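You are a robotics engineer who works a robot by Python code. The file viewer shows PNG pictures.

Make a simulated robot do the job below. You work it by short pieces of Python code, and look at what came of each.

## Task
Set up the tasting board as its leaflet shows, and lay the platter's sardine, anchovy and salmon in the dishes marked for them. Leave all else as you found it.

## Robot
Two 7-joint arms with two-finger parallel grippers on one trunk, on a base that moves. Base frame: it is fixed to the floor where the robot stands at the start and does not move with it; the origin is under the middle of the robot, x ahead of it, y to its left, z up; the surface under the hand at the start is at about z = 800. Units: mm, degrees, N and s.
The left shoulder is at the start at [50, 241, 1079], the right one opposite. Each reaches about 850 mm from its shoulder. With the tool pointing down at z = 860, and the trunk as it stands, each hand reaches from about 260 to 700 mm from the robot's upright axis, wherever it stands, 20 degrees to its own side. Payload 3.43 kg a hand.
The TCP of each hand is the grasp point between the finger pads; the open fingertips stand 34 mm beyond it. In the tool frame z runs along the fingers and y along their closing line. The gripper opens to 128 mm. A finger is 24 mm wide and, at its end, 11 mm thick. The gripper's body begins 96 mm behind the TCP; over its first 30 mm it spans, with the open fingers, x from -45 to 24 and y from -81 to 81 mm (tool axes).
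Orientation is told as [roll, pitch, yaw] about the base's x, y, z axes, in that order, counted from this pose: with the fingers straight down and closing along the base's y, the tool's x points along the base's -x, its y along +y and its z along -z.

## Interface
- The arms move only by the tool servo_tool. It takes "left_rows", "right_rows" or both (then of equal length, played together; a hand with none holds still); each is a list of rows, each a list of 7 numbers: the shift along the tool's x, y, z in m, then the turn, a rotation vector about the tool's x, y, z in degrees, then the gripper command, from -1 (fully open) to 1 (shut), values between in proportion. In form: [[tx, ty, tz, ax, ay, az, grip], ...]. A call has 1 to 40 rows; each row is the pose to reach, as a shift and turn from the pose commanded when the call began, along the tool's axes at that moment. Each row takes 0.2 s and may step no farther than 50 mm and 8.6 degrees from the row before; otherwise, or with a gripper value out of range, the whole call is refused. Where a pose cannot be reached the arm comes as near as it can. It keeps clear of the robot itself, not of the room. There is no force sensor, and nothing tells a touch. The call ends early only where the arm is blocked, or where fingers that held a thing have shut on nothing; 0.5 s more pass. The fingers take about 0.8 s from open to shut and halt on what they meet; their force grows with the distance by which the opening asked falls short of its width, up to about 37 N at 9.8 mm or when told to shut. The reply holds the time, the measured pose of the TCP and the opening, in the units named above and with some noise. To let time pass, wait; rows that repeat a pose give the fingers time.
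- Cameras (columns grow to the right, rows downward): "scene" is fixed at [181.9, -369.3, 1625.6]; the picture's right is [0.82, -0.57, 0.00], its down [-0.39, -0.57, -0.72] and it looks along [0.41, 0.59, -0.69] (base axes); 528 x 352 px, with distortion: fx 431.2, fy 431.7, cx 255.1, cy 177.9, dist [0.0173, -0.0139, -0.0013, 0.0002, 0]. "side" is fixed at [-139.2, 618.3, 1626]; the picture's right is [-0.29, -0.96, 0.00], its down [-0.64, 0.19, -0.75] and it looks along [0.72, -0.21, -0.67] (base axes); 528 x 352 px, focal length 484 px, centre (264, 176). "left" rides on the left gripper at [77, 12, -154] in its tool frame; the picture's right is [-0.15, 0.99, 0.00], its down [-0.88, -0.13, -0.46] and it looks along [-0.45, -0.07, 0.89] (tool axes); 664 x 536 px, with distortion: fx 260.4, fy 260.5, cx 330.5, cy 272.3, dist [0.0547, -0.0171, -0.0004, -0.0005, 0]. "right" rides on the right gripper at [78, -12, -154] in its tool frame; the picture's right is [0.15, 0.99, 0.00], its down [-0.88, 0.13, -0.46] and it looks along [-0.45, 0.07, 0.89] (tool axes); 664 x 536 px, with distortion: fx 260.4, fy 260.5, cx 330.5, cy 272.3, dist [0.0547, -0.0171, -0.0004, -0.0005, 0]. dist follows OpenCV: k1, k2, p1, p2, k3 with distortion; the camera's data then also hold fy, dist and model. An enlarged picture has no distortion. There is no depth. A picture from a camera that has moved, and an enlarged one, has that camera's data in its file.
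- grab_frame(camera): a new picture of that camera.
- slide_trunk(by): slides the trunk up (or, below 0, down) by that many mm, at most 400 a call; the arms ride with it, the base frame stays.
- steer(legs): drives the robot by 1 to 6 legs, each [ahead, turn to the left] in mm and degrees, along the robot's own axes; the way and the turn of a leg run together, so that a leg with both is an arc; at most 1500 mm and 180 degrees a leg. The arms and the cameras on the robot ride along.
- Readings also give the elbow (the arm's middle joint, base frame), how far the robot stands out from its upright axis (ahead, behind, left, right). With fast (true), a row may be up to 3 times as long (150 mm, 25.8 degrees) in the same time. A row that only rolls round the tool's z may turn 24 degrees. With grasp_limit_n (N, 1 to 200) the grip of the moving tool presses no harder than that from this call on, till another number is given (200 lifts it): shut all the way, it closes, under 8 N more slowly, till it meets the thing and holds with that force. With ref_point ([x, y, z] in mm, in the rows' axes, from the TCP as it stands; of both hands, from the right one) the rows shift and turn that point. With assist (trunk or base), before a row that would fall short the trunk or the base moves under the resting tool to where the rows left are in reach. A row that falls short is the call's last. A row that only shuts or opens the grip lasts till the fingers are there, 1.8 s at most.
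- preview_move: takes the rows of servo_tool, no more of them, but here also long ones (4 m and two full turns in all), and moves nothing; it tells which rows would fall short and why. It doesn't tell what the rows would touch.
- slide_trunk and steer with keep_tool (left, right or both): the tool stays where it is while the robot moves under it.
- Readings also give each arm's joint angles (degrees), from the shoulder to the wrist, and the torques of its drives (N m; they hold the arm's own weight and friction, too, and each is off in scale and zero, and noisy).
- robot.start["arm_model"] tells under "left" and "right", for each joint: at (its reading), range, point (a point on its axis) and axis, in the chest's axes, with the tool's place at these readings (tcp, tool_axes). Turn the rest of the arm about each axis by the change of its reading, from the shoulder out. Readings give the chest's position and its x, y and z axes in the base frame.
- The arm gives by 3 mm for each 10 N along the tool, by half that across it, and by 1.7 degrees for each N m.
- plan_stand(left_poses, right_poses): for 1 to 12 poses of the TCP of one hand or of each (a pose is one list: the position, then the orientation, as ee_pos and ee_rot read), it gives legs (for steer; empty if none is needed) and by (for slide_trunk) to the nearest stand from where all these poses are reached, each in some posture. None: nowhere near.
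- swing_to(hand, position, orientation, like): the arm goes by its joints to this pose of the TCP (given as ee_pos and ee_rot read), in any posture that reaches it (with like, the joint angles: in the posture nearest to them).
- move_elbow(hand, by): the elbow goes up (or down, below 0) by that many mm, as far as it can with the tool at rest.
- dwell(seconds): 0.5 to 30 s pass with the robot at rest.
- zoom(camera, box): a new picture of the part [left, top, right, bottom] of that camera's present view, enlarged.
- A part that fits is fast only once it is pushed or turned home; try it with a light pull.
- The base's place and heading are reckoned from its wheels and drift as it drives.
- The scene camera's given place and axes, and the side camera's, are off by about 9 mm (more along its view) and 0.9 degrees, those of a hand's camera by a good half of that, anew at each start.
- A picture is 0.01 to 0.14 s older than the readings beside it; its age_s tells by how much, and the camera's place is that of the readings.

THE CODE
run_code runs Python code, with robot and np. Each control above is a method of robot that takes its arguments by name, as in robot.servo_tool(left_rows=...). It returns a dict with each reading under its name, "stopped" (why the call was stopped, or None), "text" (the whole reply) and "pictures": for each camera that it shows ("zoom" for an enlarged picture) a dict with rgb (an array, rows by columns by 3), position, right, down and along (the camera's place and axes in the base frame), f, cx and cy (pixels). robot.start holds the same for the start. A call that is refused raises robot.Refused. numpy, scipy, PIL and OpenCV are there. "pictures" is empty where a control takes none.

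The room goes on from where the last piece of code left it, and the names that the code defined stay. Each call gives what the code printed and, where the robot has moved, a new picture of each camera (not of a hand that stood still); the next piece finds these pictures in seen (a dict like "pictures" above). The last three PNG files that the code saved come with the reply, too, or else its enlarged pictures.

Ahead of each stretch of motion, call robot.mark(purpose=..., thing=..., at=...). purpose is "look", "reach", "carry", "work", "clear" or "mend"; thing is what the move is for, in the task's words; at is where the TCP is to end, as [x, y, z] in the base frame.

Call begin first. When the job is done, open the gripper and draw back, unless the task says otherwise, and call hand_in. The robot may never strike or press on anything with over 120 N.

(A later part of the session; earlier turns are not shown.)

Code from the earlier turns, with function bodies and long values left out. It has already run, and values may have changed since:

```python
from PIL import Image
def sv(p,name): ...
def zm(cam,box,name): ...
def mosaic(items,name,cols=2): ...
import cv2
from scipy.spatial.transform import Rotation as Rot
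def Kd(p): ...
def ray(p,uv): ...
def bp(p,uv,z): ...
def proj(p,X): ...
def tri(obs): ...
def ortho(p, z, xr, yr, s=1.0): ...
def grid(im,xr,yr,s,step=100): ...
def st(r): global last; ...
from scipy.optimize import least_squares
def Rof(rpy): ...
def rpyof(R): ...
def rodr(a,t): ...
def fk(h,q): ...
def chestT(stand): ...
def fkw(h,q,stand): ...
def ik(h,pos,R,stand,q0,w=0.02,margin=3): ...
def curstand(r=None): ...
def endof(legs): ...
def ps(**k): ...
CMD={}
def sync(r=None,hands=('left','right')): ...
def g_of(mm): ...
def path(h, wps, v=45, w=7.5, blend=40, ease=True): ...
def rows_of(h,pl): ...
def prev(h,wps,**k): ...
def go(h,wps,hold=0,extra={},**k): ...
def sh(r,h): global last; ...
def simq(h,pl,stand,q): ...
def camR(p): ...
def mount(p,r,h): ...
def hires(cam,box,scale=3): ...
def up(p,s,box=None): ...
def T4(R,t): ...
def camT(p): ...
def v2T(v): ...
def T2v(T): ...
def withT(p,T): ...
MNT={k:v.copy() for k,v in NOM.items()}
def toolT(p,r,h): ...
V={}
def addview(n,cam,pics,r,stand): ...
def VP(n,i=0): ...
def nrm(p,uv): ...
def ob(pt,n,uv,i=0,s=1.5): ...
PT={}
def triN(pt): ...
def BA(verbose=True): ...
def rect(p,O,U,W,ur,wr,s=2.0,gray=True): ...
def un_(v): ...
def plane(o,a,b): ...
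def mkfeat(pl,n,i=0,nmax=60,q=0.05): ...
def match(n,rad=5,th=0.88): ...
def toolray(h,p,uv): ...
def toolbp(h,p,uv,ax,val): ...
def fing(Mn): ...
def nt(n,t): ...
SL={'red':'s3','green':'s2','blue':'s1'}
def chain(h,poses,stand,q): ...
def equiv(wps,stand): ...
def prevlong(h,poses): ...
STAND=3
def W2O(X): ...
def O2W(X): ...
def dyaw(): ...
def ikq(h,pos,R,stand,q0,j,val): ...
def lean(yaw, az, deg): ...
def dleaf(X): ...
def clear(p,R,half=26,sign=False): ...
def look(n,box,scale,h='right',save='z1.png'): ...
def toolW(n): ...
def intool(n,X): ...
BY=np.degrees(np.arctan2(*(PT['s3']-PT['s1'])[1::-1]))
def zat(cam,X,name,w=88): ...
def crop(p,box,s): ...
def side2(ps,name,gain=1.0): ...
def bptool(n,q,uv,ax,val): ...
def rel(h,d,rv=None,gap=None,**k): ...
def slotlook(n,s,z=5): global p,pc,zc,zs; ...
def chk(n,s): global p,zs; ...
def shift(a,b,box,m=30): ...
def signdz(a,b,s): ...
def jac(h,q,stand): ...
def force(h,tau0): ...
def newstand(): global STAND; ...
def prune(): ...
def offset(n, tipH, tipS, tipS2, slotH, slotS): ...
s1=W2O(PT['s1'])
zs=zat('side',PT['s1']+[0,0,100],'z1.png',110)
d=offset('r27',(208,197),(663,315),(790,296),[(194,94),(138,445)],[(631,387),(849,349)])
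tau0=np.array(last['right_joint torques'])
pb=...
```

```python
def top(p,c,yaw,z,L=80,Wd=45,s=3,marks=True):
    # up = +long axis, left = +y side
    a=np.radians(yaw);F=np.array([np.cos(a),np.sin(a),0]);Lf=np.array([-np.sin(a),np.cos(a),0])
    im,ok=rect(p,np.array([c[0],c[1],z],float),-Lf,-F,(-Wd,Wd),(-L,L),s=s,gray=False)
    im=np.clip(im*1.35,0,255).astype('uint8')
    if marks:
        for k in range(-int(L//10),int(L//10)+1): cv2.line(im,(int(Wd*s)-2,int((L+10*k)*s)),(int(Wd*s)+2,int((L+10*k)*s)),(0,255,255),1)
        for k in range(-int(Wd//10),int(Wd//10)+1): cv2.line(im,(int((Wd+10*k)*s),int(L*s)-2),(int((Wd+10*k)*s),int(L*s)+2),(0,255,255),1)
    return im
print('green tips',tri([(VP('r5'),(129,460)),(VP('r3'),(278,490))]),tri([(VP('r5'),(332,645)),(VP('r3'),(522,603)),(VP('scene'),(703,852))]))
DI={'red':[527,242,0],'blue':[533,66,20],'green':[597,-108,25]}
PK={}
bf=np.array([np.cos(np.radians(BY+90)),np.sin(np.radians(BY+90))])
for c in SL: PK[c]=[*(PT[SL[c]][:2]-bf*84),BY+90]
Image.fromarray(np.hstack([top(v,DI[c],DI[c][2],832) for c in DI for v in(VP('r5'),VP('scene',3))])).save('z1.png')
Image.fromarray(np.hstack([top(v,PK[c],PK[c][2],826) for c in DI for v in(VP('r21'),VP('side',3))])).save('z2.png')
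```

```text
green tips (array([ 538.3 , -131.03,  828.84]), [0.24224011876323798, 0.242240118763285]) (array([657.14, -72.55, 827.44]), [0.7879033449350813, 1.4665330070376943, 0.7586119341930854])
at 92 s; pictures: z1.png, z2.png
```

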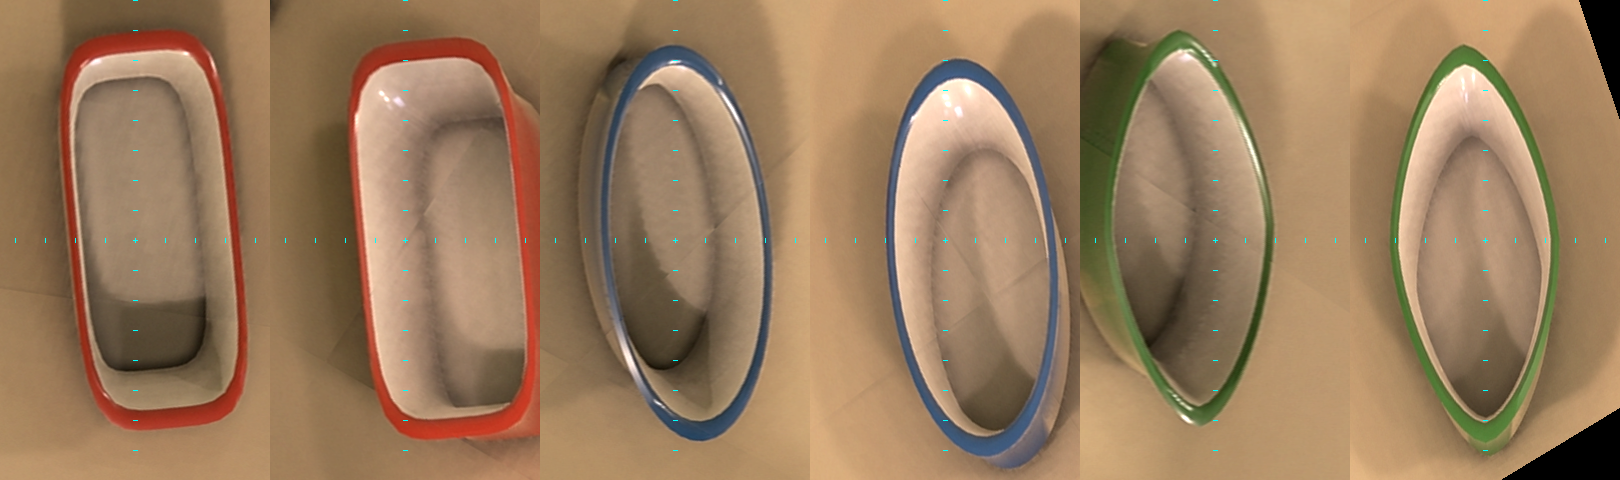

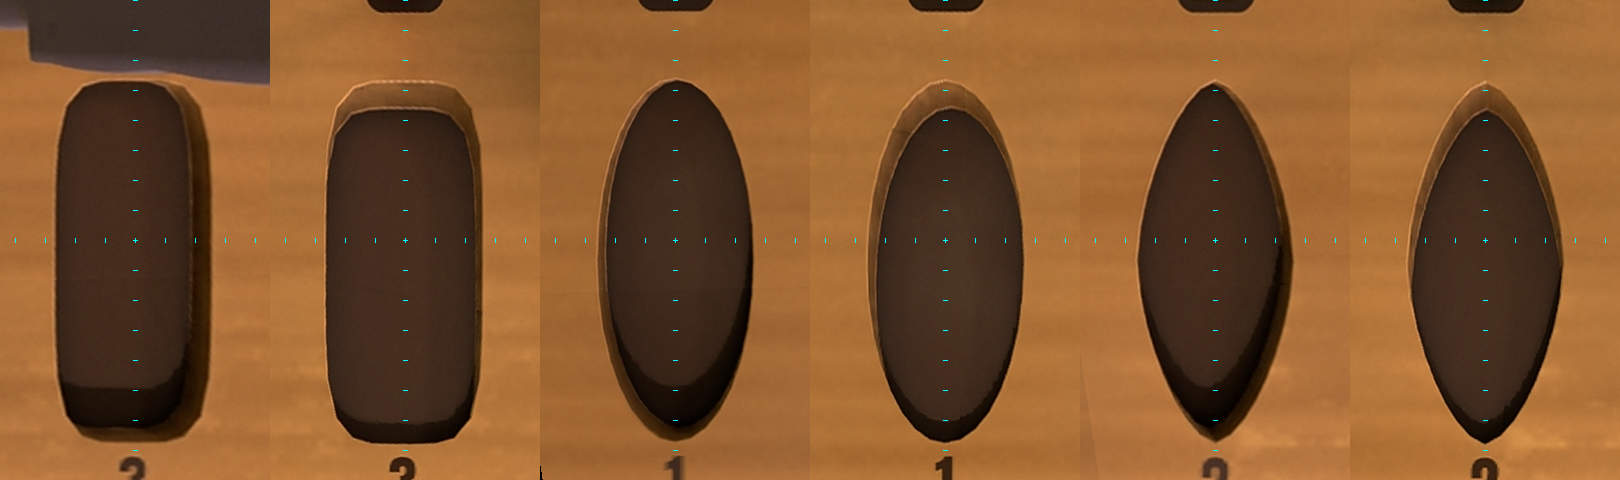

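```python
for c in SL: PK[c]=[*(PT[SL[c]][:2]-bf*91),BY+90]
def rimmask(im,c):
    f=cv2.GaussianBlur(im.astype('float32'),(0,0),1.0)+1;R_,G_,B_=f[...,0],f[...,1],f[...,2]
    return {'red':(R_/G_>2.0),'blue':(B_/R_>0.95),'green':(G_/R_>1.02)}[c]
def fitdish(p,c,guess,z):
    s=4;L=80;Wd=48
    a=np.radians(guess[2]);F=np.array([np.cos(a),np.sin(a),0]);Lf=np.array([-np.sin(a),np.cos(a),0])
    im,ok=rect(p,np.array([guess[0],guess[1],z],float),-Lf,-F,(-Wd,Wd),(-L,L),s=s,gray=False)
    m=rimmask(im,c);pts=[]
    for th in np.linspace(0,2*np.pi,180,endpoint=False):
        d=np.array([np.cos(th)*26,np.sin(th)*60]);rs=np.linspace(.55,1.35,200)
        uv=np.clip(np.round((np.array([Wd,L])+rs[:,None]*d)*s).astype(int),0,[im.shape[1]-1,im.shape[0]-1]);h=np.nonzero(m[uv[:,1],uv[:,0]])[0]
        if len(h) and h[0]>0: q=rs[h[0]]*d;pts.append(np.array(guess[:2])-Lf[:2]*q[0]-F[:2]*q[1])
    pts=np.array(pts)
    def f(x):
        a=np.radians(x[2]);d=pts-x[:2];u=np.abs(d@[np.cos(a),np.sin(a)])/x[3];v=np.abs(d@[-np.sin(a),np.cos(a)])/x[4]
        e1,e2={'red':(5,5),'blue':(2,2),'green':(2,1.15)}[c]
        return (u**e1+v**e2-1)/np.hypot(e1*u**(e1-1)/x[3],e2*v**(e2-1)/x[4])
    r=least_squares(f,[*guess,59,25],loss='cauchy',f_scale=.7)
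    return r.x,np.median(np.abs(r.fun))
DI={'red':[530,236,4],'blue':[535,61,24.5],'green':[597.7,-102,26]}
for c in DI:
    for z in (825,829):
        print(c,z,*[np.round(fitdish(v,c,DI[c],z)[0],1) for v in(VP('r5'),VP('scene',3),VP('side',1),VP('r2'))])
```

```text
red 825 [529.9 234.2   5.5  60.7  25.9] [530.7 235.2   5.6  60.5  26.2] [531.5 234.2   5.3  61.   26.3] [530.5 234.8   5.6  61.5  25.6]
red 829 [530.3 235.2   5.5  60.2  25.7] [528.9 232.2   5.7  60.2  26.1] [528.1 236.1   5.3  60.7  26.2] [530.2 234.9   5.6  61.   25.3]
blue 825 [532.9  58.   24.5  60.8  26.3] [533.7  59.5  24.7  60.6  26. ] [534.5  58.   24.8  60.7  26.5] [533.   58.3  24.6  60.7  26.8]
blue 829 [533.2  60.4  24.5  60.3  26.1] [531.9  57.3  24.7  60.3  25.9] [531.1  60.8  24.8  60.4  26.4] [532.6  59.9  24.5  60.2  26.6]
code62:18: RuntimeWarning: invalid value encountered in power
  return (u**e1+v**e2-1)/np.hypot(e1*u**(e1-1)/x[3],e2*v**(e2-1)/x[4])
green 825 [ 597.8 -104.7   28.2   63.4   26. ] [ 598.1 -102.9   28.2   63.4   25.6] [ 599.6 -104.8   28.6   63.2   26. ] [ 598.9 -104.2   28.6   61.5   27.2]
green 829 [ 597.5 -101.    28.1   63.    25.8] [ 596.1 -104.2   28.2   63.    25.5] [ 595.8 -101.2   28.6   62.9   25.9] [ 598.  -101.2   28.5   61.1   27. ]
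at 92 s; pictures: none, as the robot has not moved
```

```python
DI={'red':[530.2,234.5,5.5],'blue':[533,58.8,24.6],'green':[597.7,-103.3,28.3]}
robot.mark(purpose='clear',thing='blue SARDINE sign',at=[float(pb[0]),float(pb[1]),960])
r=go('right',[([pb[0],pb[1],901],None,30)],hold=3)
c='blue';g=W2O([*DI[c][:2],849.5]);gy=DI[c][2]-180+dyaw()
wp=[([pb[0],pb[1],975],None,None),(W2O([500,600,1000]),[0,0,-102],None),([*(g[:2]+[0,60]),960],[0,0,gy+3],78),([*g[:2],915],[0,0,gy],None),([*g[:2],875],None,None)]
r=prev('right',wp+[(g,None,None)])
if 'every row' in r['text'] and last['right_finger_gap']>25:
    robot.mark(purpose='reach',thing='blue dish',at=g.tolist())
    r=go('right',wp)
    p=look('r29',[230,110,440,350],3)
    x,e=fitdish(p,c,DI[c],826.5);print(x,e,intool('r29',[*x[:2],826.5]),rpyof(toolW('r29')[:3,:3]))
```

```text
right t 93.3 stop None pos [518.0, 704.7, 900.8] rot [0.0, 0.0, -93.1] gap 29.4 err [-0.13 -1.8  -0.2 ] 
  q [76.8, -3.3, -83.9, 45.9, -104.2, 85.7, -9.9] tau [14.94, -0.21, 4.1, 0.68, 0.24, -0.18, 0.46] elbow [431.9, 418.9, 1164.2] chest [27.6, 434.2, 1232.8]
20 every row is in reach
right t 97.8 stop None pos [533.1, 55.1, 873.9] rot [-0.5, 0.1, -154.6] gap 79.0 err [ 0.57 -1.17 -1.1 ] 
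  q [58.9, 102.8, -88.1, 101.7, -88.6, 60.7, 1.1] tau [2.78, 7.5, 5.36, -0.99, 0.12, -0.29, 0.5] elbow [290.8, -46.0, 1259.0] chest [27.6, 434.2, 1232.6]
[532.36  59.26  24.51  59.94  25.63] 0.07456656242336657 [-1.23 -1.47 48.2 ] [  -0.38    0.1  -155.43]
at 98 s; pictures: scene, right, side, z1.png
```

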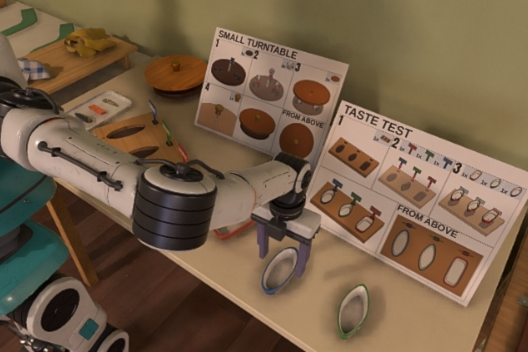

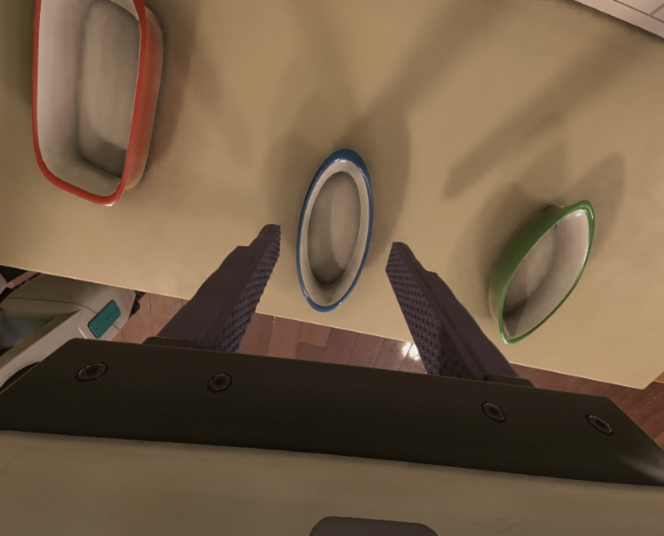

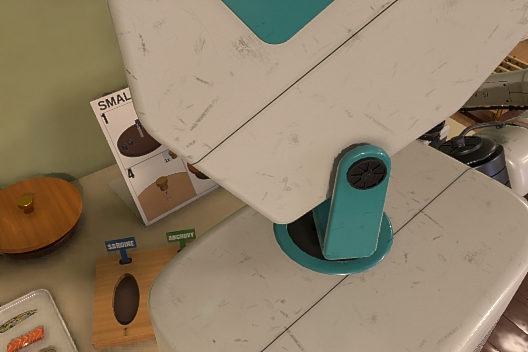

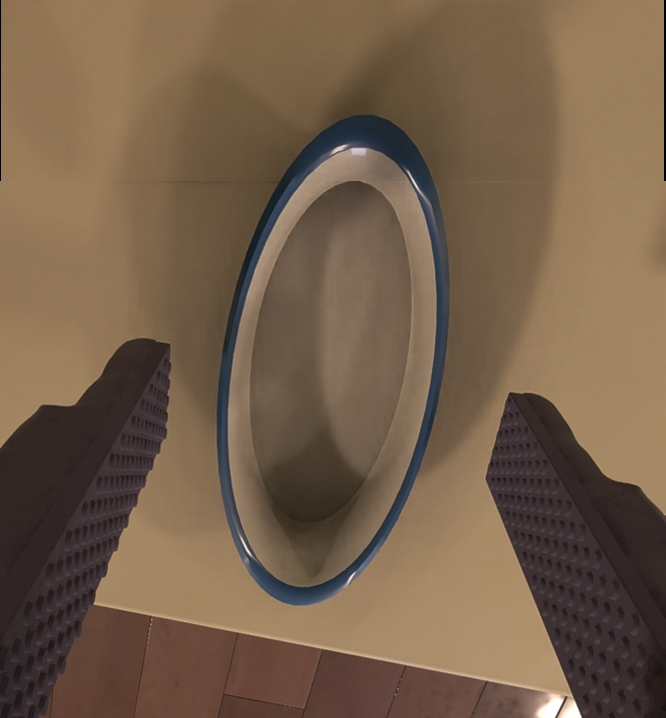

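```python
def dishgrab(c,n,x):
    d=intool(n,[*x[:2],826.5]);p0,Rc=CMD['right'];g=p0+Rc@[d[0],d[1],0];g[2]=850.5
    r=go('right',[(g,None,68)],v=15)
    return go('right',[(None,None,0)],hold=1,extra=dict(grasp_limit_n=25))
def dishcarry(c):
    g=CMD['right'][0];t=W2O([*PK[c][:2],866]);ty=PK[c][2]-180+dyaw()
    robot.mark(purpose='carry',thing=c+' dish',at=t.tolist())
    wp=[([*g[:2],925],None,None),([t[0]-15,t[1]-70,965],[0,0,ty+2],None),([t[0]-2,t[1],925],[0,0,ty],None),([*t[:2],887],None,None)]
    r=prev('right',wp+[(t,None,None)],v=38)
    if 'every row' in r['text']: return go('right',wp,v=38)
def inhand(n,c,zt=23.5):
    p=VP(n);Tt=toolW(n);Tf=T4(Rof([0,0,180]),[0,0,0]);q=withT(p,Tf@MNT['right'])
    x,e=fitdish(q,c,[0,0,0],-zt);print('dish in hand (ahead,left,yaw,a,b)',x,round(e,2));return x
r=dishgrab(c,'r29',x)
p=look('r30',[230,110,440,350],3,save=None);xh=inhand('r30',c)
if 50<r['right_finger_gap']<60:
    dishcarry(c)
    p=look('r31',[110,20,664,380],3);xh=inhand('r31',c)
```

```text
right t 98.6 stop None pos [530.3, 56.7, 851.8] rot [-0.5, 0.1, -154.6] gap 67.8 err [-0.49 -0.37  1.3 ] 
  q [56.9, 100.8, -90.5, 100.6, -89.7, 56.4, 2.1] tau [2.99, 7.41, 5.08, -1.01, 0.17, -0.25, 0.46] elbow [299.9, -42.2, 1252.8] chest [27.7, 434.2, 1232.6]
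right t 100.0 stop None pos [530.4, 57.1, 851.9] rot [-0.5, 0.1, -154.6] gap 55.8 err [-0.39  0.03  1.4 ] 
  q [56.9, 100.7, -90.5, 100.6, -89.7, 56.4, 2.2] tau [3.05, 7.36, 5.15, -1.0, 0.21, -0.14, 0.46] elbow [299.9, -42.2, 1252.8] chest [27.6, 434.2, 1232.6]
dish in hand (ahead,left,yaw,a,b) [ 0.56  0.24 -0.02 59.98 25.65] 0.08
23 every row is in reach
right t 105.1 stop None pos [427.9, 712.7, 888.1] rot [-0.3, 0.1, 176.9] gap 55.8 err [0.01 0.56 1.1 ] 
  q [72.4, -2.3, -84.2, 64.3, -108.7, 87.9, 96.9] tau [13.43, -0.94, 5.5, 1.31, 0.16, -0.16, 0.5] elbow [430.6, 414.1, 1139.9] chest [27.9, 434.9, 1231.1]
dish in hand (ahead,left,yaw,a,b) [ 0.54  0.13  0.06 60.09 25.76] 0.06
at 105 s; pictures: scene, right, side, z1.png
```

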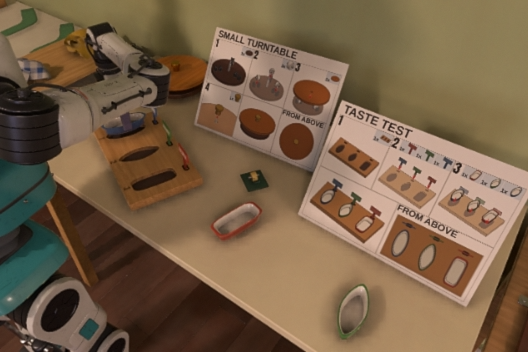

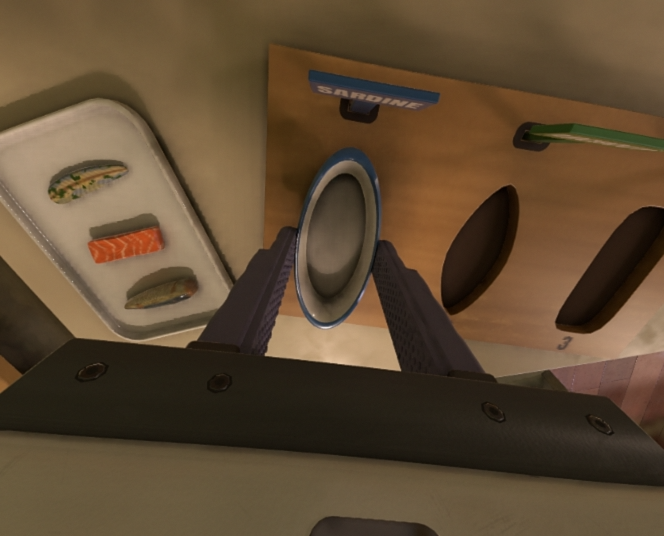

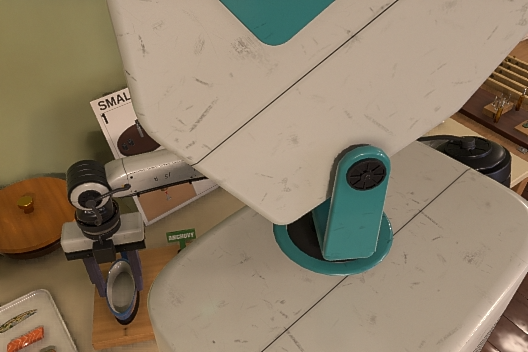

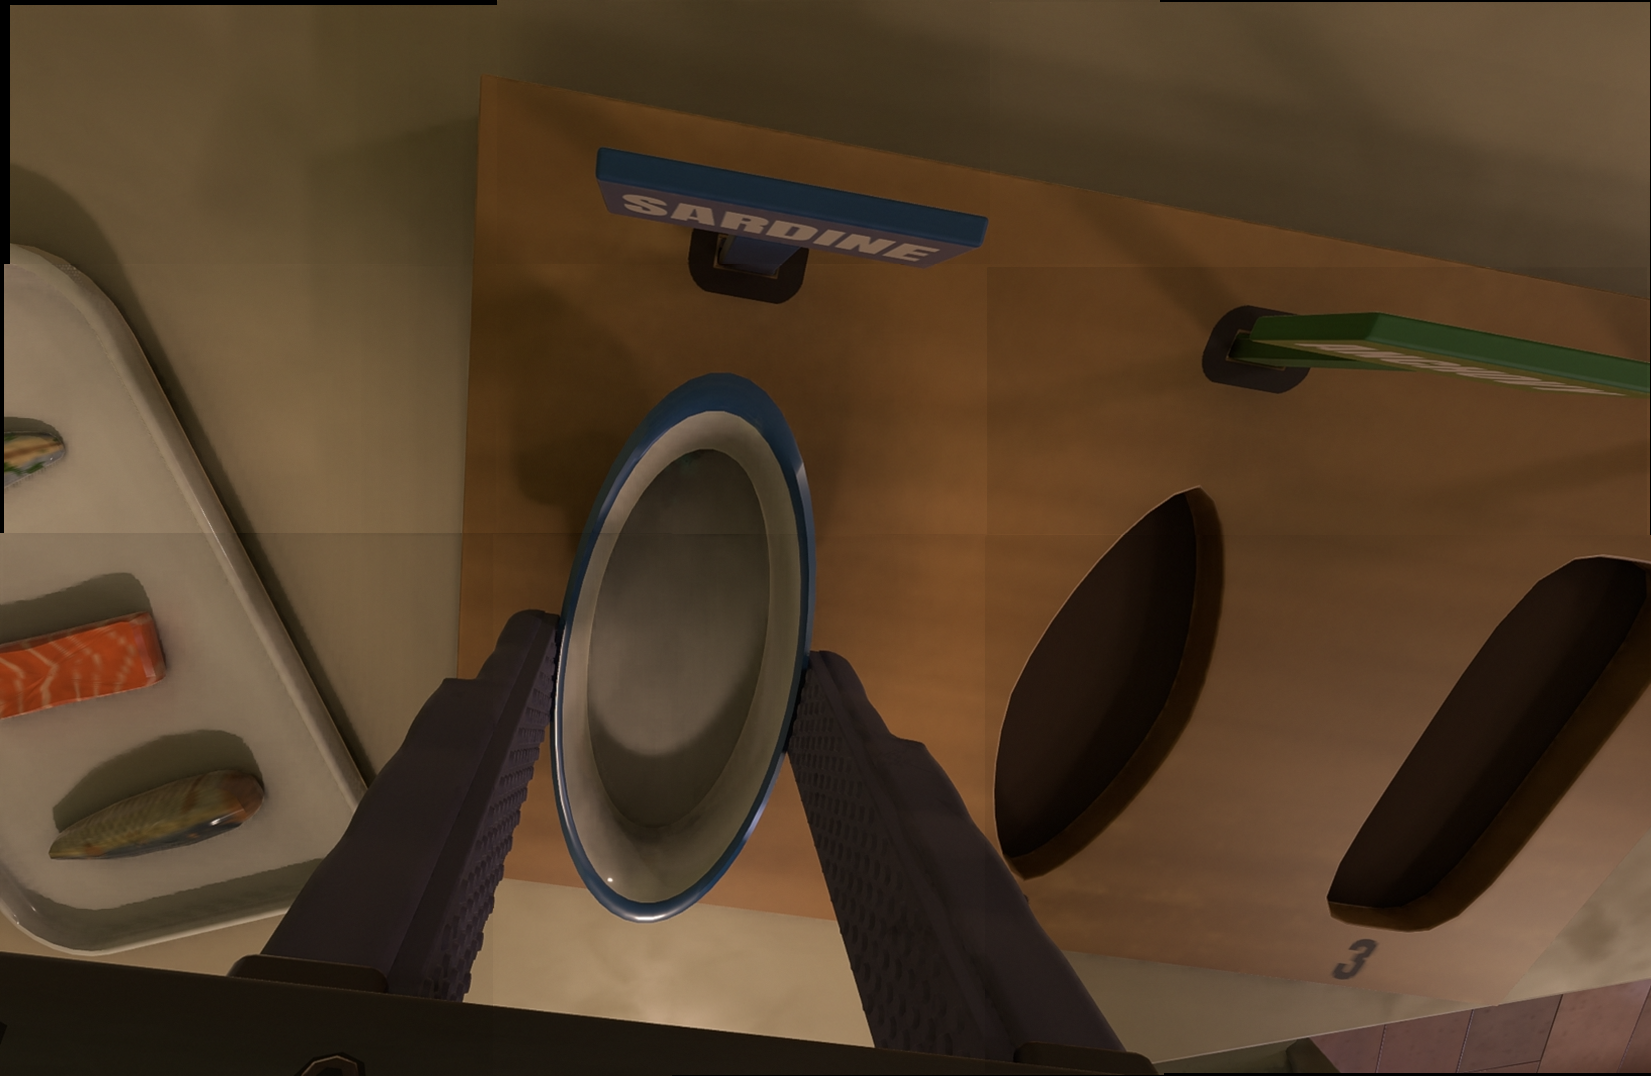

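```python
V['r31']['pics'].append(hires('right',[20,140,220,330],4))
bl=np.array([-bf[1],bf[0]])
def inb(X,c): d=np.array(X[:2])-PK[c][:2];return np.array([d@bf,d@bl])
for uv in[(718,264),(777,277),(1200,487),(1026,880),(482,75),(1226,358),(1282,368)]: print(uv,inb(bp(p,uv,826),c))
print('tcp',inb(toolW('r31')[:3,3],c),rpyof(toolW('r31')[:3,:3])[2]-180-PK[c][2],'dish bottom',inb((toolW('r31')@[xh[0],-xh[1],52,1])[:3],c))
zs=zat('side',[*PK[c][:2],850],None,120)
x,e=fitdish(zs,c,PK[c],864.3);print('side',inb(x,c),x[2]-PK[c][2],e)
zc_=zat('scene',[*PK[c][:2],850],None,80)
side2([zs,zc_],'z1.png',1.3)
```

```text
(718, 264) [87.8   5.51]
(777, 277) [87.33 -7.85]
(1200, 487) [  59.35 -120.29]
(1026, 880) [ -60.94 -120.58]
(482, 75) [112.78  58.52]
(1226, 358) [  87.08 -113.19]
(1282, 368) [  87.06 -126.87]
tcp [0.48 0.94] 0.29111423870364206 dish bottom [1.14 1.35]
side [1.17 1.86] 0.4847467446466469 0.10211786845474986
at 105 s; pictures: z1.png
```

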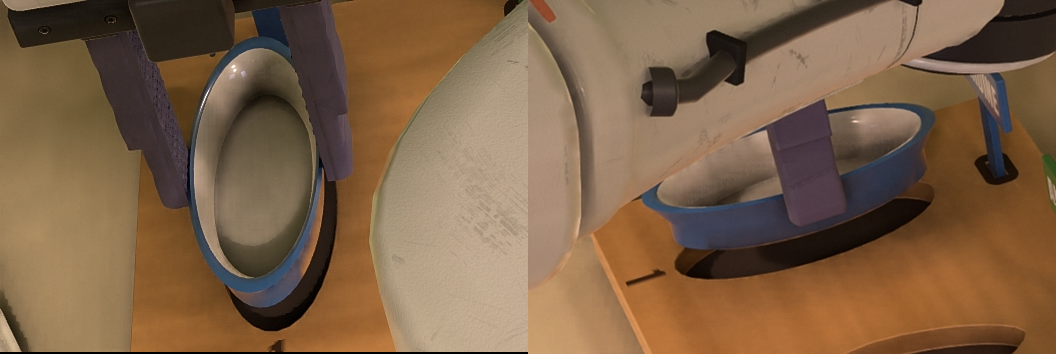

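```python
def dishset(c,d,dy,zend):
    global tau0
    tau0=np.array(last['right_joint torques'])
    p0,Rc=CMD['right'];pa=p0+np.r_[bf*d[0]+bl*d[1],-4];pb=pa.copy();pb[2]=zend
    Rn=Rot.from_euler('z',dy,degrees=True).as_matrix()@Rc
    r=go('right',[(pa,Rn,None),(pb,None,None)],v=3.5,blend=0)
    print('force',force('right',tau0))
dishset(c,[-1.5,-1.8],-0.3,865)
p=look('r32',[230,110,440,350],3,save=None);inhand('r32',c)
side2([zat('side',[*PK[c][:2],840],None,120),zat('scene',[*PK[c][:2],840],None,80)],'z1.png',1.3)
```

```text
right t 106.9 stop None pos [427.9, 711.1, 868.5] rot [-0.5, 0.4, 176.4] gap 55.8 err [1.63 0.65 3.5 ] 
  q [70.7, -2.3, -85.3, 63.7, -110.1, 85.9, 97.4] tau [9.49, -1.04, 3.04, 0.45, 0.51, -0.52, 0.36] elbow [429.1, 411.0, 1132.3] chest [27.5, 434.6, 1231.2]
force [-0.64  1.67 -9.68]
dish in hand (ahead,left,yaw,a,b) [-0.87  0.11  0.41 61.64 25.74] 0.07
at 107 s; pictures: scene, right, side, z1.png
```

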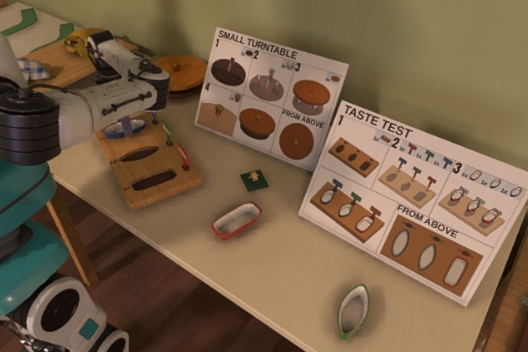

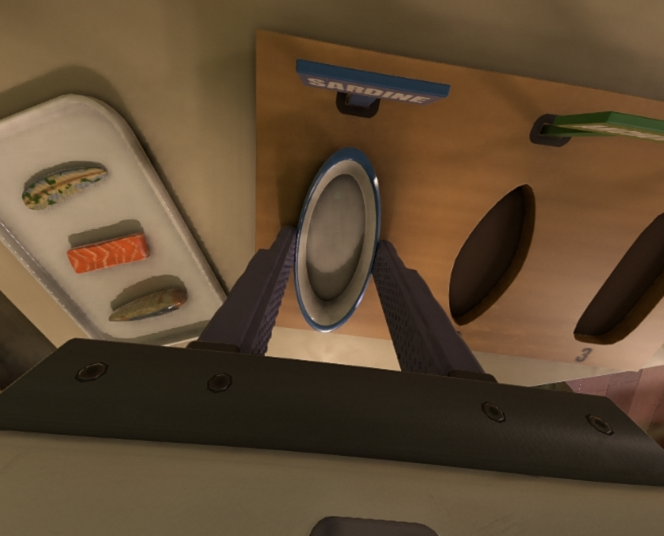

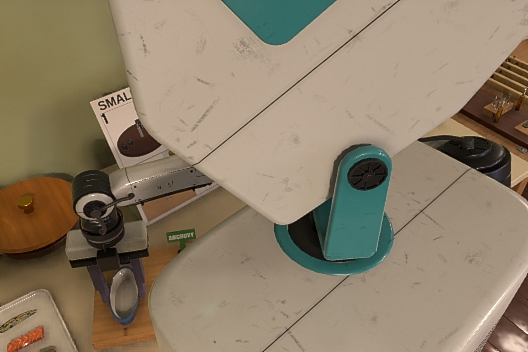

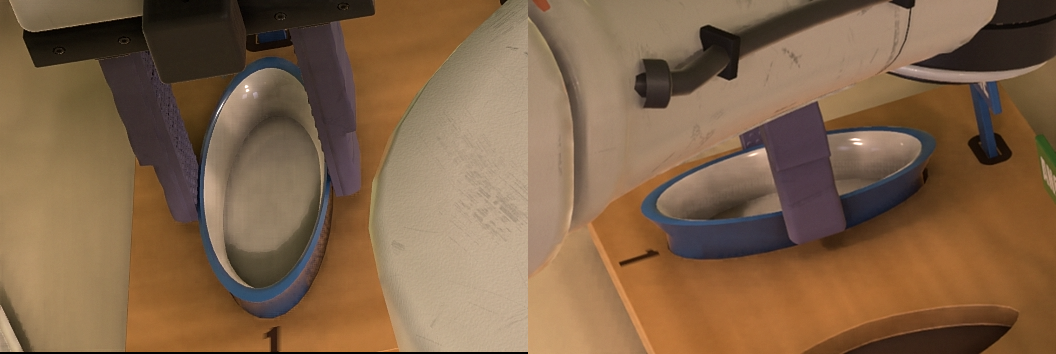

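```python
def rimrays(p,c,guess,z):
    s=4;L=80;Wd=48
    a=np.radians(guess[2]);F=np.array([np.cos(a),np.sin(a),0]);Lf=np.array([-np.sin(a),np.cos(a),0])
    im,ok=rect(p,np.array([guess[0],guess[1],z],float),-Lf,-F,(-Wd,Wd),(-L,L),s=s,gray=False)
    m=rimmask(im,c);pts=[]
    for th in np.linspace(0,2*np.pi,180,endpoint=False):
        d=np.array([np.cos(th)*26,np.sin(th)*60]);rs=np.linspace(.7,1.35,200)
        uv=np.clip(np.round((np.array([Wd,L])+rs[:,None]*d)*s).astype(int),0,[im.shape[1]-1,im.shape[0]-1]);h=np.nonzero(m[uv[:,1],uv[:,0]])[0]
        if len(h) and h[0]>0: q=rs[h[0]]*d;pts.append(np.array([*guess[:2],z])-Lf*q[0]-F*q[1])
    o=np.array(p['position'],float);return o,np.array(pts)-o
def fit3d(ps,c,guess,z):
    rr=[rimrays(p,c,guess,z) for p in ps];A_,B_={'red':(60.5,26),'blue':(60.3,26),'green':(63.1,25.8)}[c];e1,e2={'red':(5,5),'blue':(2,2),'green':(2,1.15)}[c]
    def f(x):
        R=Rot.from_euler('xyz',x[3:],degrees=True).as_matrix();out=[]
        for o,v in rr:
            o2=R.T@(o-x[:3]);v2=v@R;P=o2+v2*(-o2[2]/v2[:,2])[:,None];u=np.abs(P[:,0])/A_;w=np.abs(P[:,1])/B_
            out.append((u**e1+w**e2-1)/np.hypot(e1*u**(e1-1)/A_,e2*w**(e2-1)/B_))
        return np.concatenate(out)
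    r=least_squares(f,[*guess[:2],z,0,0,guess[2]],loss='cauchy',f_scale=.5)
    return r.x,round(float(np.median(np.abs(r.fun))),2)
print('on table',fit3d([VP('r29'),VP('scene',3),VP('side',1)],c,DI[c],826.5))
zs=zat('side',[*PK[c][:2],840],None,120);zc_=zat('scene',[*PK[c][:2],835],None,56)
x,e=fit3d([p,zs,zc_],c,PK[c],845);print(x,e,inb(x,c))
sv(crop(zc_,[0,40,528,300],2),'z1.png')
print('pocket depth',tri([(VP('side',3),proj(VP('side',3),[*(np.array(PK['green'][:2])+bf*50.3),826])[0]),(VP('r31'),(1187,492))]))
```

```text
on table (array([533.  ,  58.91, 826.44,  -0.76,  -0.1 ,  24.72]), 0.24)
[438.36 716.15 844.04   0.1    3.34  -4.31] 0.15 [0.29 0.03]
pocket depth (array([485.91, 591.9 , 819.73]), [1.2421260022773015, 1.2421260022771963])
at 107 s; pictures: z1.png
```

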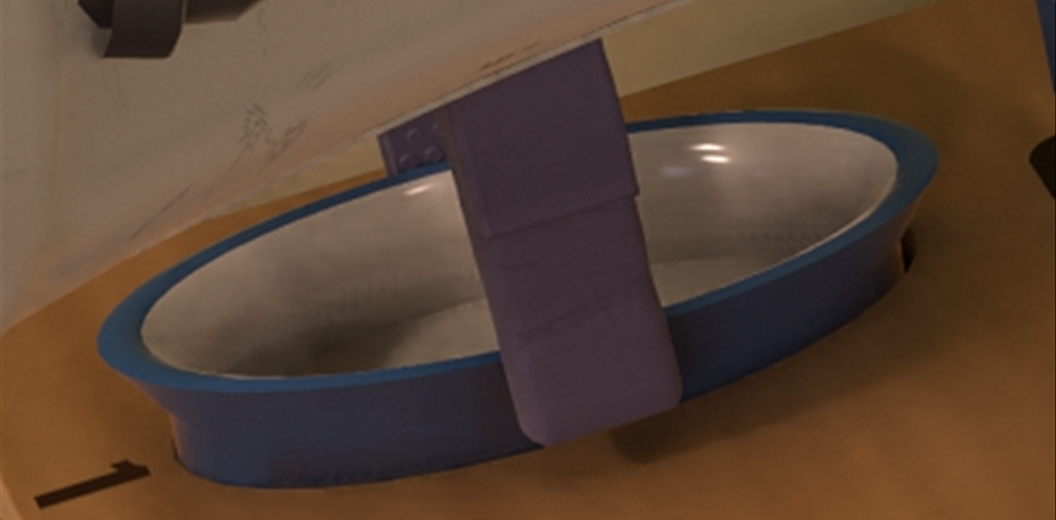

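```python
p0,Rc=CMD['right']
r=go('right',[(p0+np.r_[bf*1.2,-1.5],None,None)],v=1.5,hold=1)
print('force',force('right',tau0))
def dishchk(n,c,z=842,side=False):
    global p,zs,zc_
    p=look(n,[230,110,440,350],3,save=None);zc_=zat('scene',[*PK[c][:2],835],None,60)
    ps=[p,zc_]+([zat('side',[*PK[c][:2],840],None,120)] if side else [])
    x,e=fit3d(ps,c,PK[c],z);print(x,e,inb(x,c));sv(zc_,'z1.png');return x
x=dishchk('r33',c,side=True)
```

```text
right t 107.6 stop None pos [426.5, 711.4, 865.5] rot [-0.3, 0.2, 176.4] gap 55.8 err [-0.96  1.03  2.  ] 
  q [70.4, -2.4, -85.5, 63.4, -110.1, 85.7, 97.2] tau [11.14, -1.1, 3.9, 0.73, 0.18, -0.37, 0.46] elbow [426.0, 409.5, 1129.1] chest [27.4, 434.6, 1231.1]
force [-0.19  1.34 -6.07]
[437.5  715.88 840.92  -0.05   0.01  -4.22] 0.18 [-0.56 -0.31]
at 108 s; pictures: scene, right, side, z1.png
```

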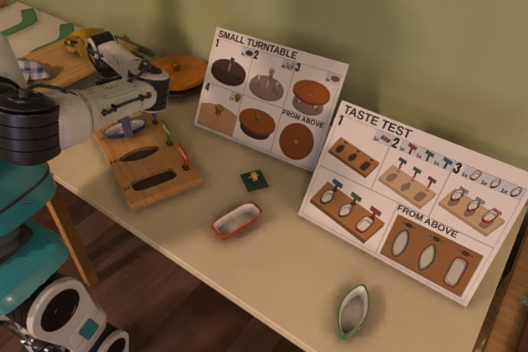

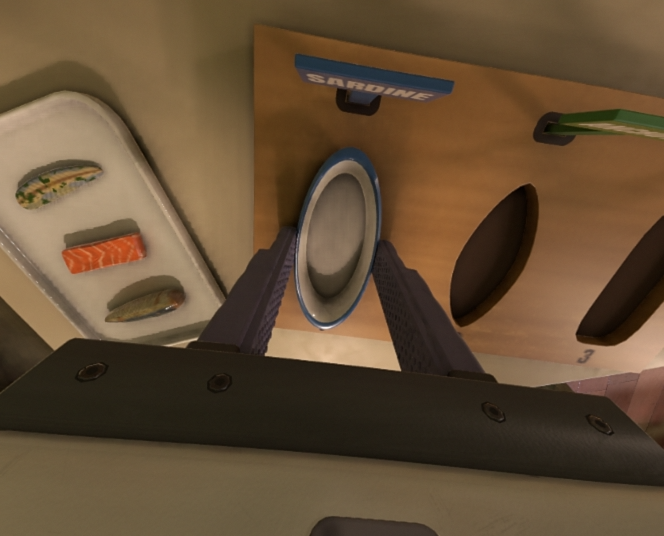

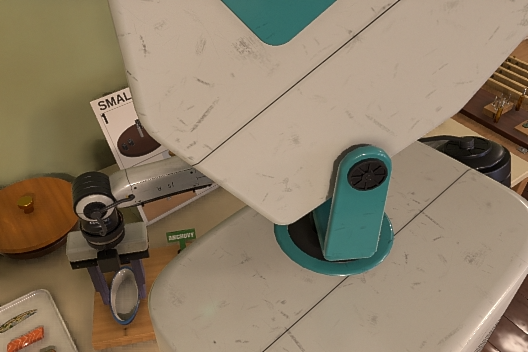

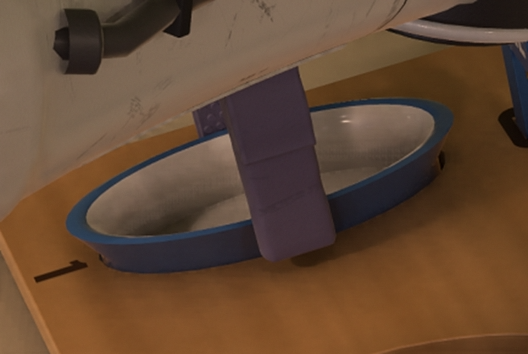

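```python
V['r33']['pics'].append(hires('right',[5,140,205,330],4))
KEEP={n:V[n] for n in['r29','r31','r33']}
def dishnext(cold,c,n):
    global p
    p0,Rc=CMD['right']
    robot.mark(purpose='clear',thing=cold+' dish',at=[float(p0[0]),float(p0[1]),930])
    r=go('right',[(p0+[0,0,3],None,76)],hold=3)
    g=W2O([*DI[c][:2],850.5]);gy=DI[c][2]-180+dyaw()
    wp=[([p0[0],p0[1],950],None,None),(W2O([420,440,960]),[0,0,gy-(gy+184)*.7],None),([*(g[:2]+[-10,35]),935],[0,0,gy],78),([*g[:2],905],None,None),([*g[:2],875],None,None)]
    r=prev('right',wp+[(g,None,None)])
    if 'every row' in r['text'] and last['right_finger_gap']>70:
        robot.mark(purpose='reach',thing=c+' dish',at=g.tolist())
        r=go('right',wp)
        p=look(n,[230,110,440,350],3,save=None)
        x,e=fitdish(p,c,DI[c],826.5);print(x,e,intool(n,[*x[:2],826.5]),rpyof(toolW(n)[:3,:3]))
        zc_=zat('scene',[*PK[cold][:2],835],'z1.png',80);print(cold,fit3d([zc_]+([zat('side',[*PK[cold][:2],840],None,120)] if cold=='blue' else []),cold,PK[cold],841))
        return x
x=dishnext('blue','green','r34');c='green'
```

```text
right t 108.5 stop None pos [427.2, 710.9, 867.2] rot [0.3, -0.1, 176.5] gap 76.0 err [-0.26  0.53  0.7 ] 
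  q [70.6, -2.6, -85.3, 62.8, -109.6, 86.2, 96.7] tau [13.75, -1.53, 4.97, 0.77, 0.2, -0.13, 0.43] elbow [425.4, 410.4, 1131.3] chest [27.9, 435.0, 1231.0]
24 every row is in reach
right t 114.0 stop None pos [600.2, -102.6, 873.8] rot [0.2, -0.1, -151.0] gap 79.0 err [ 0.58  2.26 -1.2 ] 
  q [56.6, 92.6, -87.7, 56.9, -70.7, 65.2, -41.0] tau [3.39, 9.27, 4.31, -2.3, 0.13, -0.22, 0.49] elbow [335.3, -24.4, 1232.2] chest [27.5, 435.3, 1233.4]
[ 596.51 -102.71   28.09   62.81   25.31] 0.2155431539424585 [-2.1   0.37 47.27] [   0.15   -0.05 -151.8 ]
blue (array([437.97, 715.39, 841.24,  -0.15,   0.  ,  -4.28]), 0.09)
at 114 s; pictures: scene, right, side, z1.png
```

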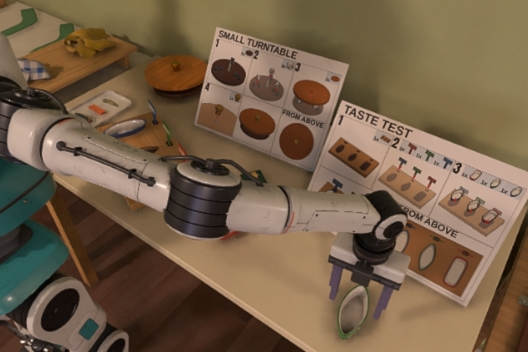

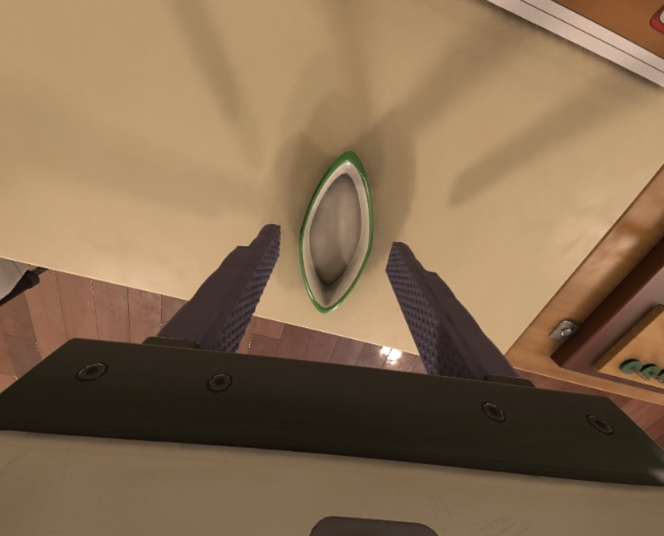

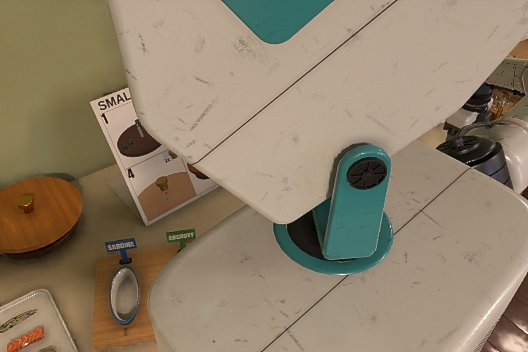

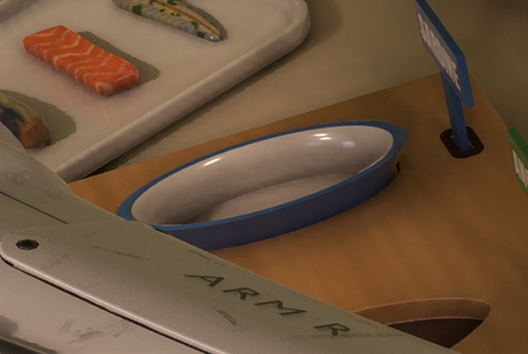

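```python
def dishcarry(c):
    g=CMD['right'][0];t=W2O([*PK[c][:2],866]);ty=PK[c][2]-180+dyaw()-0.2;t[:2]+=[-0.5,-1.2]
    robot.mark(purpose='carry',thing=c+' dish',at=t.tolist())
    zz=965 if c=='green' else 925
    wp=[([*g[:2],zz-25],None,None),([t[0]-15,t[1]-120,zz],[0,0,ty+3],None),([t[0]-2,t[1],zz-25],[0,0,ty],None),([*t[:2],885],None,None)]
    r=prev('right',wp+[(t,None,None)],v=38)
    if 'every row' in r['text']: return go('right',wp,v=38)
r=dishgrab(c,'r34',x);zg=r['right_ee_pos'][2]
p=look('r35',[230,110,440,350],3,save=None);xh=inhand('r35',c,zg-826.5)
if 48<r['right_finger_gap']<60:
    dishcarry(c)
    p=look('r36',[270,50,560,370],3);xh=inhand('r36',c,zg-826.5)
    zc_=zat('scene',[*PK[c][:2],845],'z2.png',66)
    x3,e=fit3d([p,zc_],c,PK[c],861);print(x3,e,inb(x3,c))
```

```text
right t 115.1 stop None pos [597.3, -105.3, 849.1] rot [0.2, -0.1, -151.0] gap 68.0 err [-0.67  0.9  -1.4 ] 
  q [54.0, 90.3, -90.0, 54.3, -67.0, 61.5, -42.9] tau [3.88, 10.25, 3.91, -2.69, 0.21, -0.12, 0.47] elbow [342.2, -20.3, 1221.9] chest [27.5, 435.3, 1233.4]
right t 116.3 stop None pos [597.7, -106.2, 849.2] rot [0.3, -0.1, -151.0] gap 55.9 err [-0.27  0.   -1.3 ] 
  q [53.9, 90.4, -90.1, 54.3, -66.9, 61.4, -43.0] tau [3.58, 9.8, 3.74, -2.9, 0.23, -0.14, 0.44] elbow [342.2, -20.3, 1221.9] chest [27.5, 435.3, 1233.4]
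dish in hand (ahead,left,yaw,a,b) [ 0.41  0.23 -0.11 62.87 25.33] 0.22
26 every row is in reach
right t 121.7 stop None pos [421.0, 592.1, 885.3] rot [-0.3, -0.2, 176.6] gap 55.9 err [0.19 0.76 0.3 ] 
  q [67.8, 20.8, -83.1, 97.3, -110.5, 91.0, 106.3] tau [12.23, 0.24, 6.11, 1.71, 0.18, -0.25, 0.41] elbow [471.0, 295.9, 1119.0] chest [27.4, 435.4, 1232.2]
dish in hand (ahead,left,yaw,a,b) [ 0.44  0.21 -0.08 62.95 25.36] 0.22
[429.29 596.32 861.65  -0.22   0.46  -4.29] 0.34 [-0.41 -0.37]
at 122 s; pictures: scene, right, side, z1.png, z2.png
```

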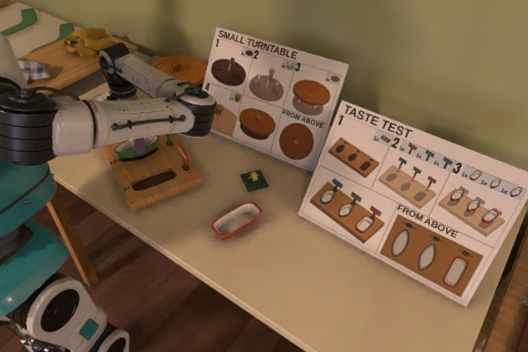

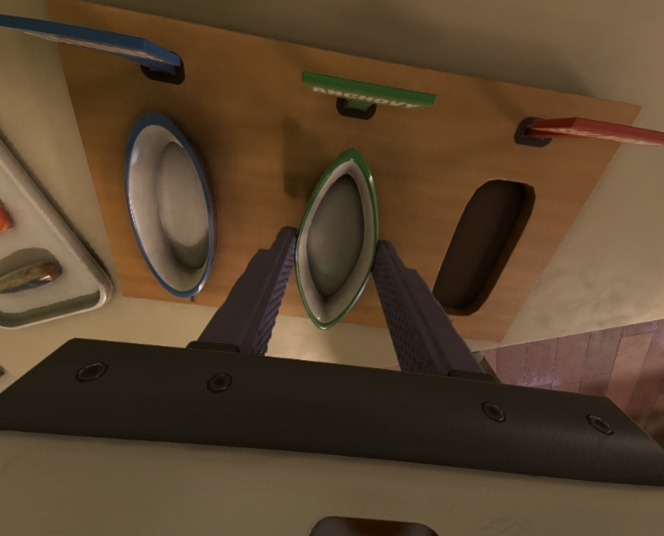

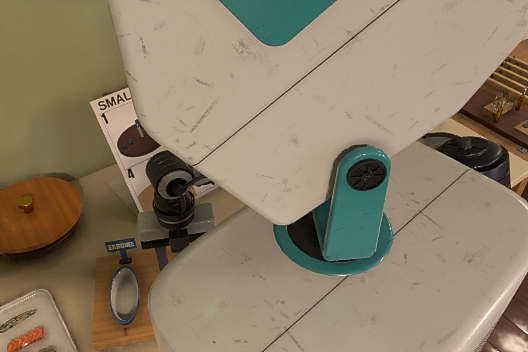

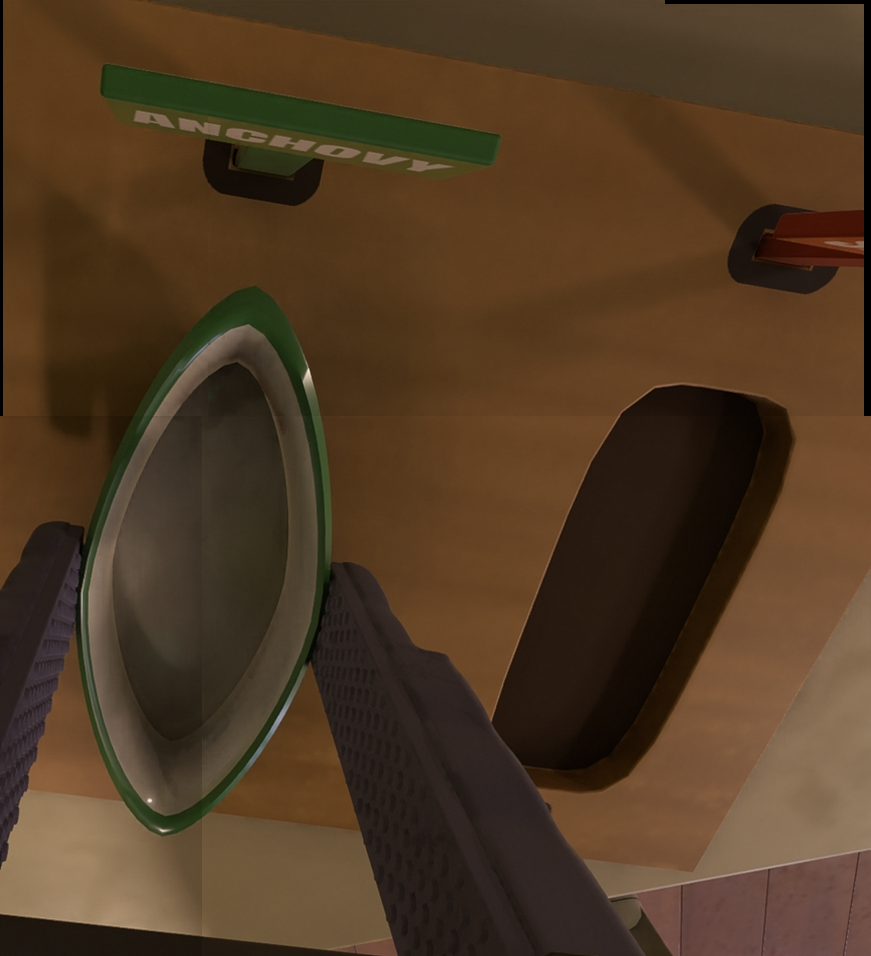

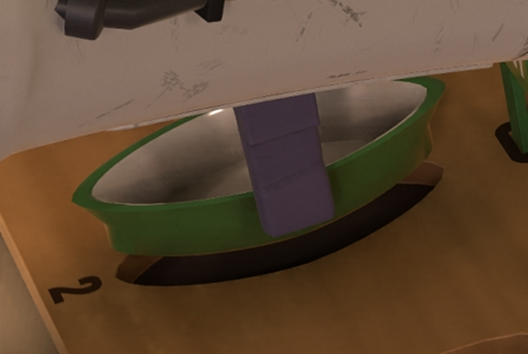

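```python
def pocketoff(n,c,uvs):
    e=[inb(bp(VP(n),uv,826),c) for uv in uvs];off=(e[0]+e[1])/2-[87.9,0]
    db=inb((toolW(n)@[xh[0],-xh[1],52,1])[:3],c);print(e,'pocket',off,'dish bottom',db);return off-db
d=pocketoff('r36',c,[(230,168),(293,179),(752,259),(812,270)]);print(d)
dishset(c,np.clip(d,-1.5,1.5)+[0.3,0],0.0,861.5)
x=dishchk('r37',c)
```

```text
[array([87.59,  6.42]), array([87.56, -7.51]), array([  87.35, -113.2 ]), array([  87.22, -127.65])] pocket [-0.32 -0.55] dish bottom [-0.22 -0.19]
[-0.1  -0.35]
right t 123.6 stop None pos [420.7, 591.7, 863.4] rot [0.1, 0.2, 176.7] gap 55.9 err [-0.28  0.73  1.9 ] 
  q [66.2, 20.1, -84.6, 95.5, -112.6, 89.3, 105.7] tau [9.72, -0.42, 3.71, 0.13, 0.02, -0.51, 0.41] elbow [468.8, 295.4, 1113.7] chest [27.1, 434.7, 1231.3]
force [ 0.61  3.3  -9.74]
[430.3  596.31 840.91  -0.02  -0.21  -4.22] 0.34 [ 0.59 -0.3 ]
at 124 s; pictures: scene, right, side, z1.png
```

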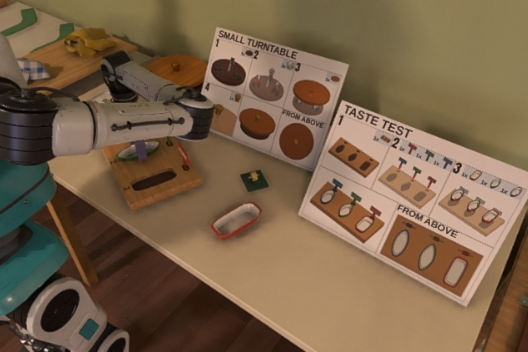

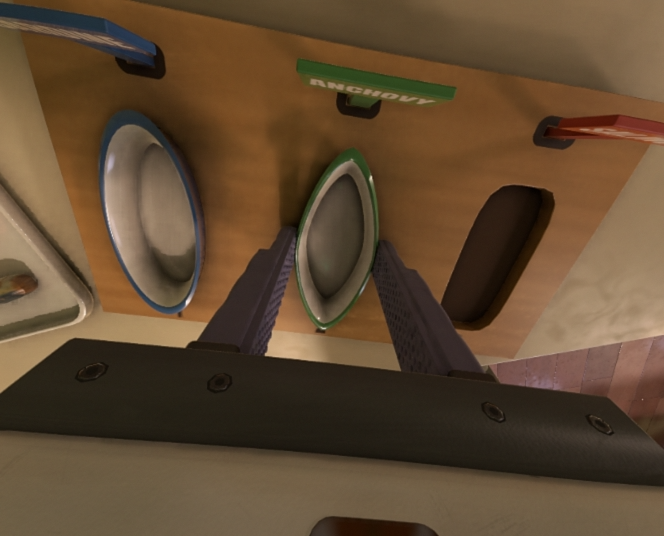

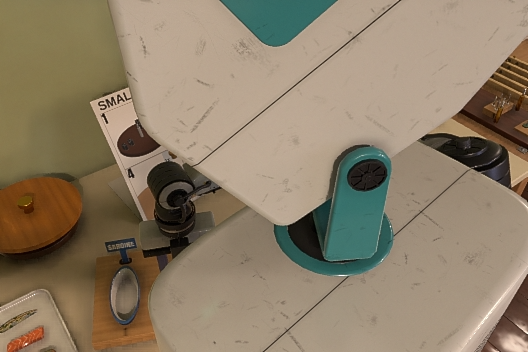

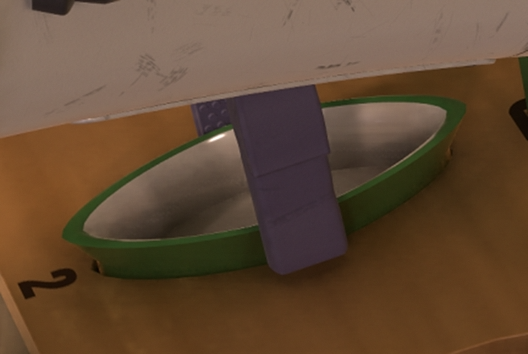

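```python
x=dishnext('green','red','r38');c='red'
```

```text
right t 124.5 stop None pos [420.5, 591.5, 862.9] rot [0.1, 0.2, 176.7] gap 75.9 err [-0.48  0.53 -1.6 ] 
  q [66.2, 20.1, -84.7, 95.6, -112.6, 89.2, 105.8] tau [12.07, 0.35, 5.8, 1.48, 0.19, -0.13, 0.48] elbow [467.6, 292.5, 1111.4] chest [27.5, 434.9, 1231.1]
14 every row is in reach
right t 127.7 stop None pos [527.0, 230.6, 872.9] rot [-0.1, 0.2, -173.5] gap 75.9 err [-0.13 -1.31 -2.1 ] 
  q [55.5, 84.2, -77.3, 114.7, -102.6, 71.6, 53.6] tau [5.9, 5.97, 5.39, 0.48, 0.14, -0.16, 0.51] elbow [370.4, -2.5, 1208.0] chest [26.3, 435.0, 1231.7]
[530.37 233.71   5.43  60.12  25.61] 0.23712992848133835 [-0.1   0.37 46.39] [  -0.17    0.27 -174.33]
green (array([ 137.26, -348.24, 1578.81,  -22.09,  -40.19,  -23.21]), 0.0)
at 128 s; pictures: scene, right, side, z1.png
```

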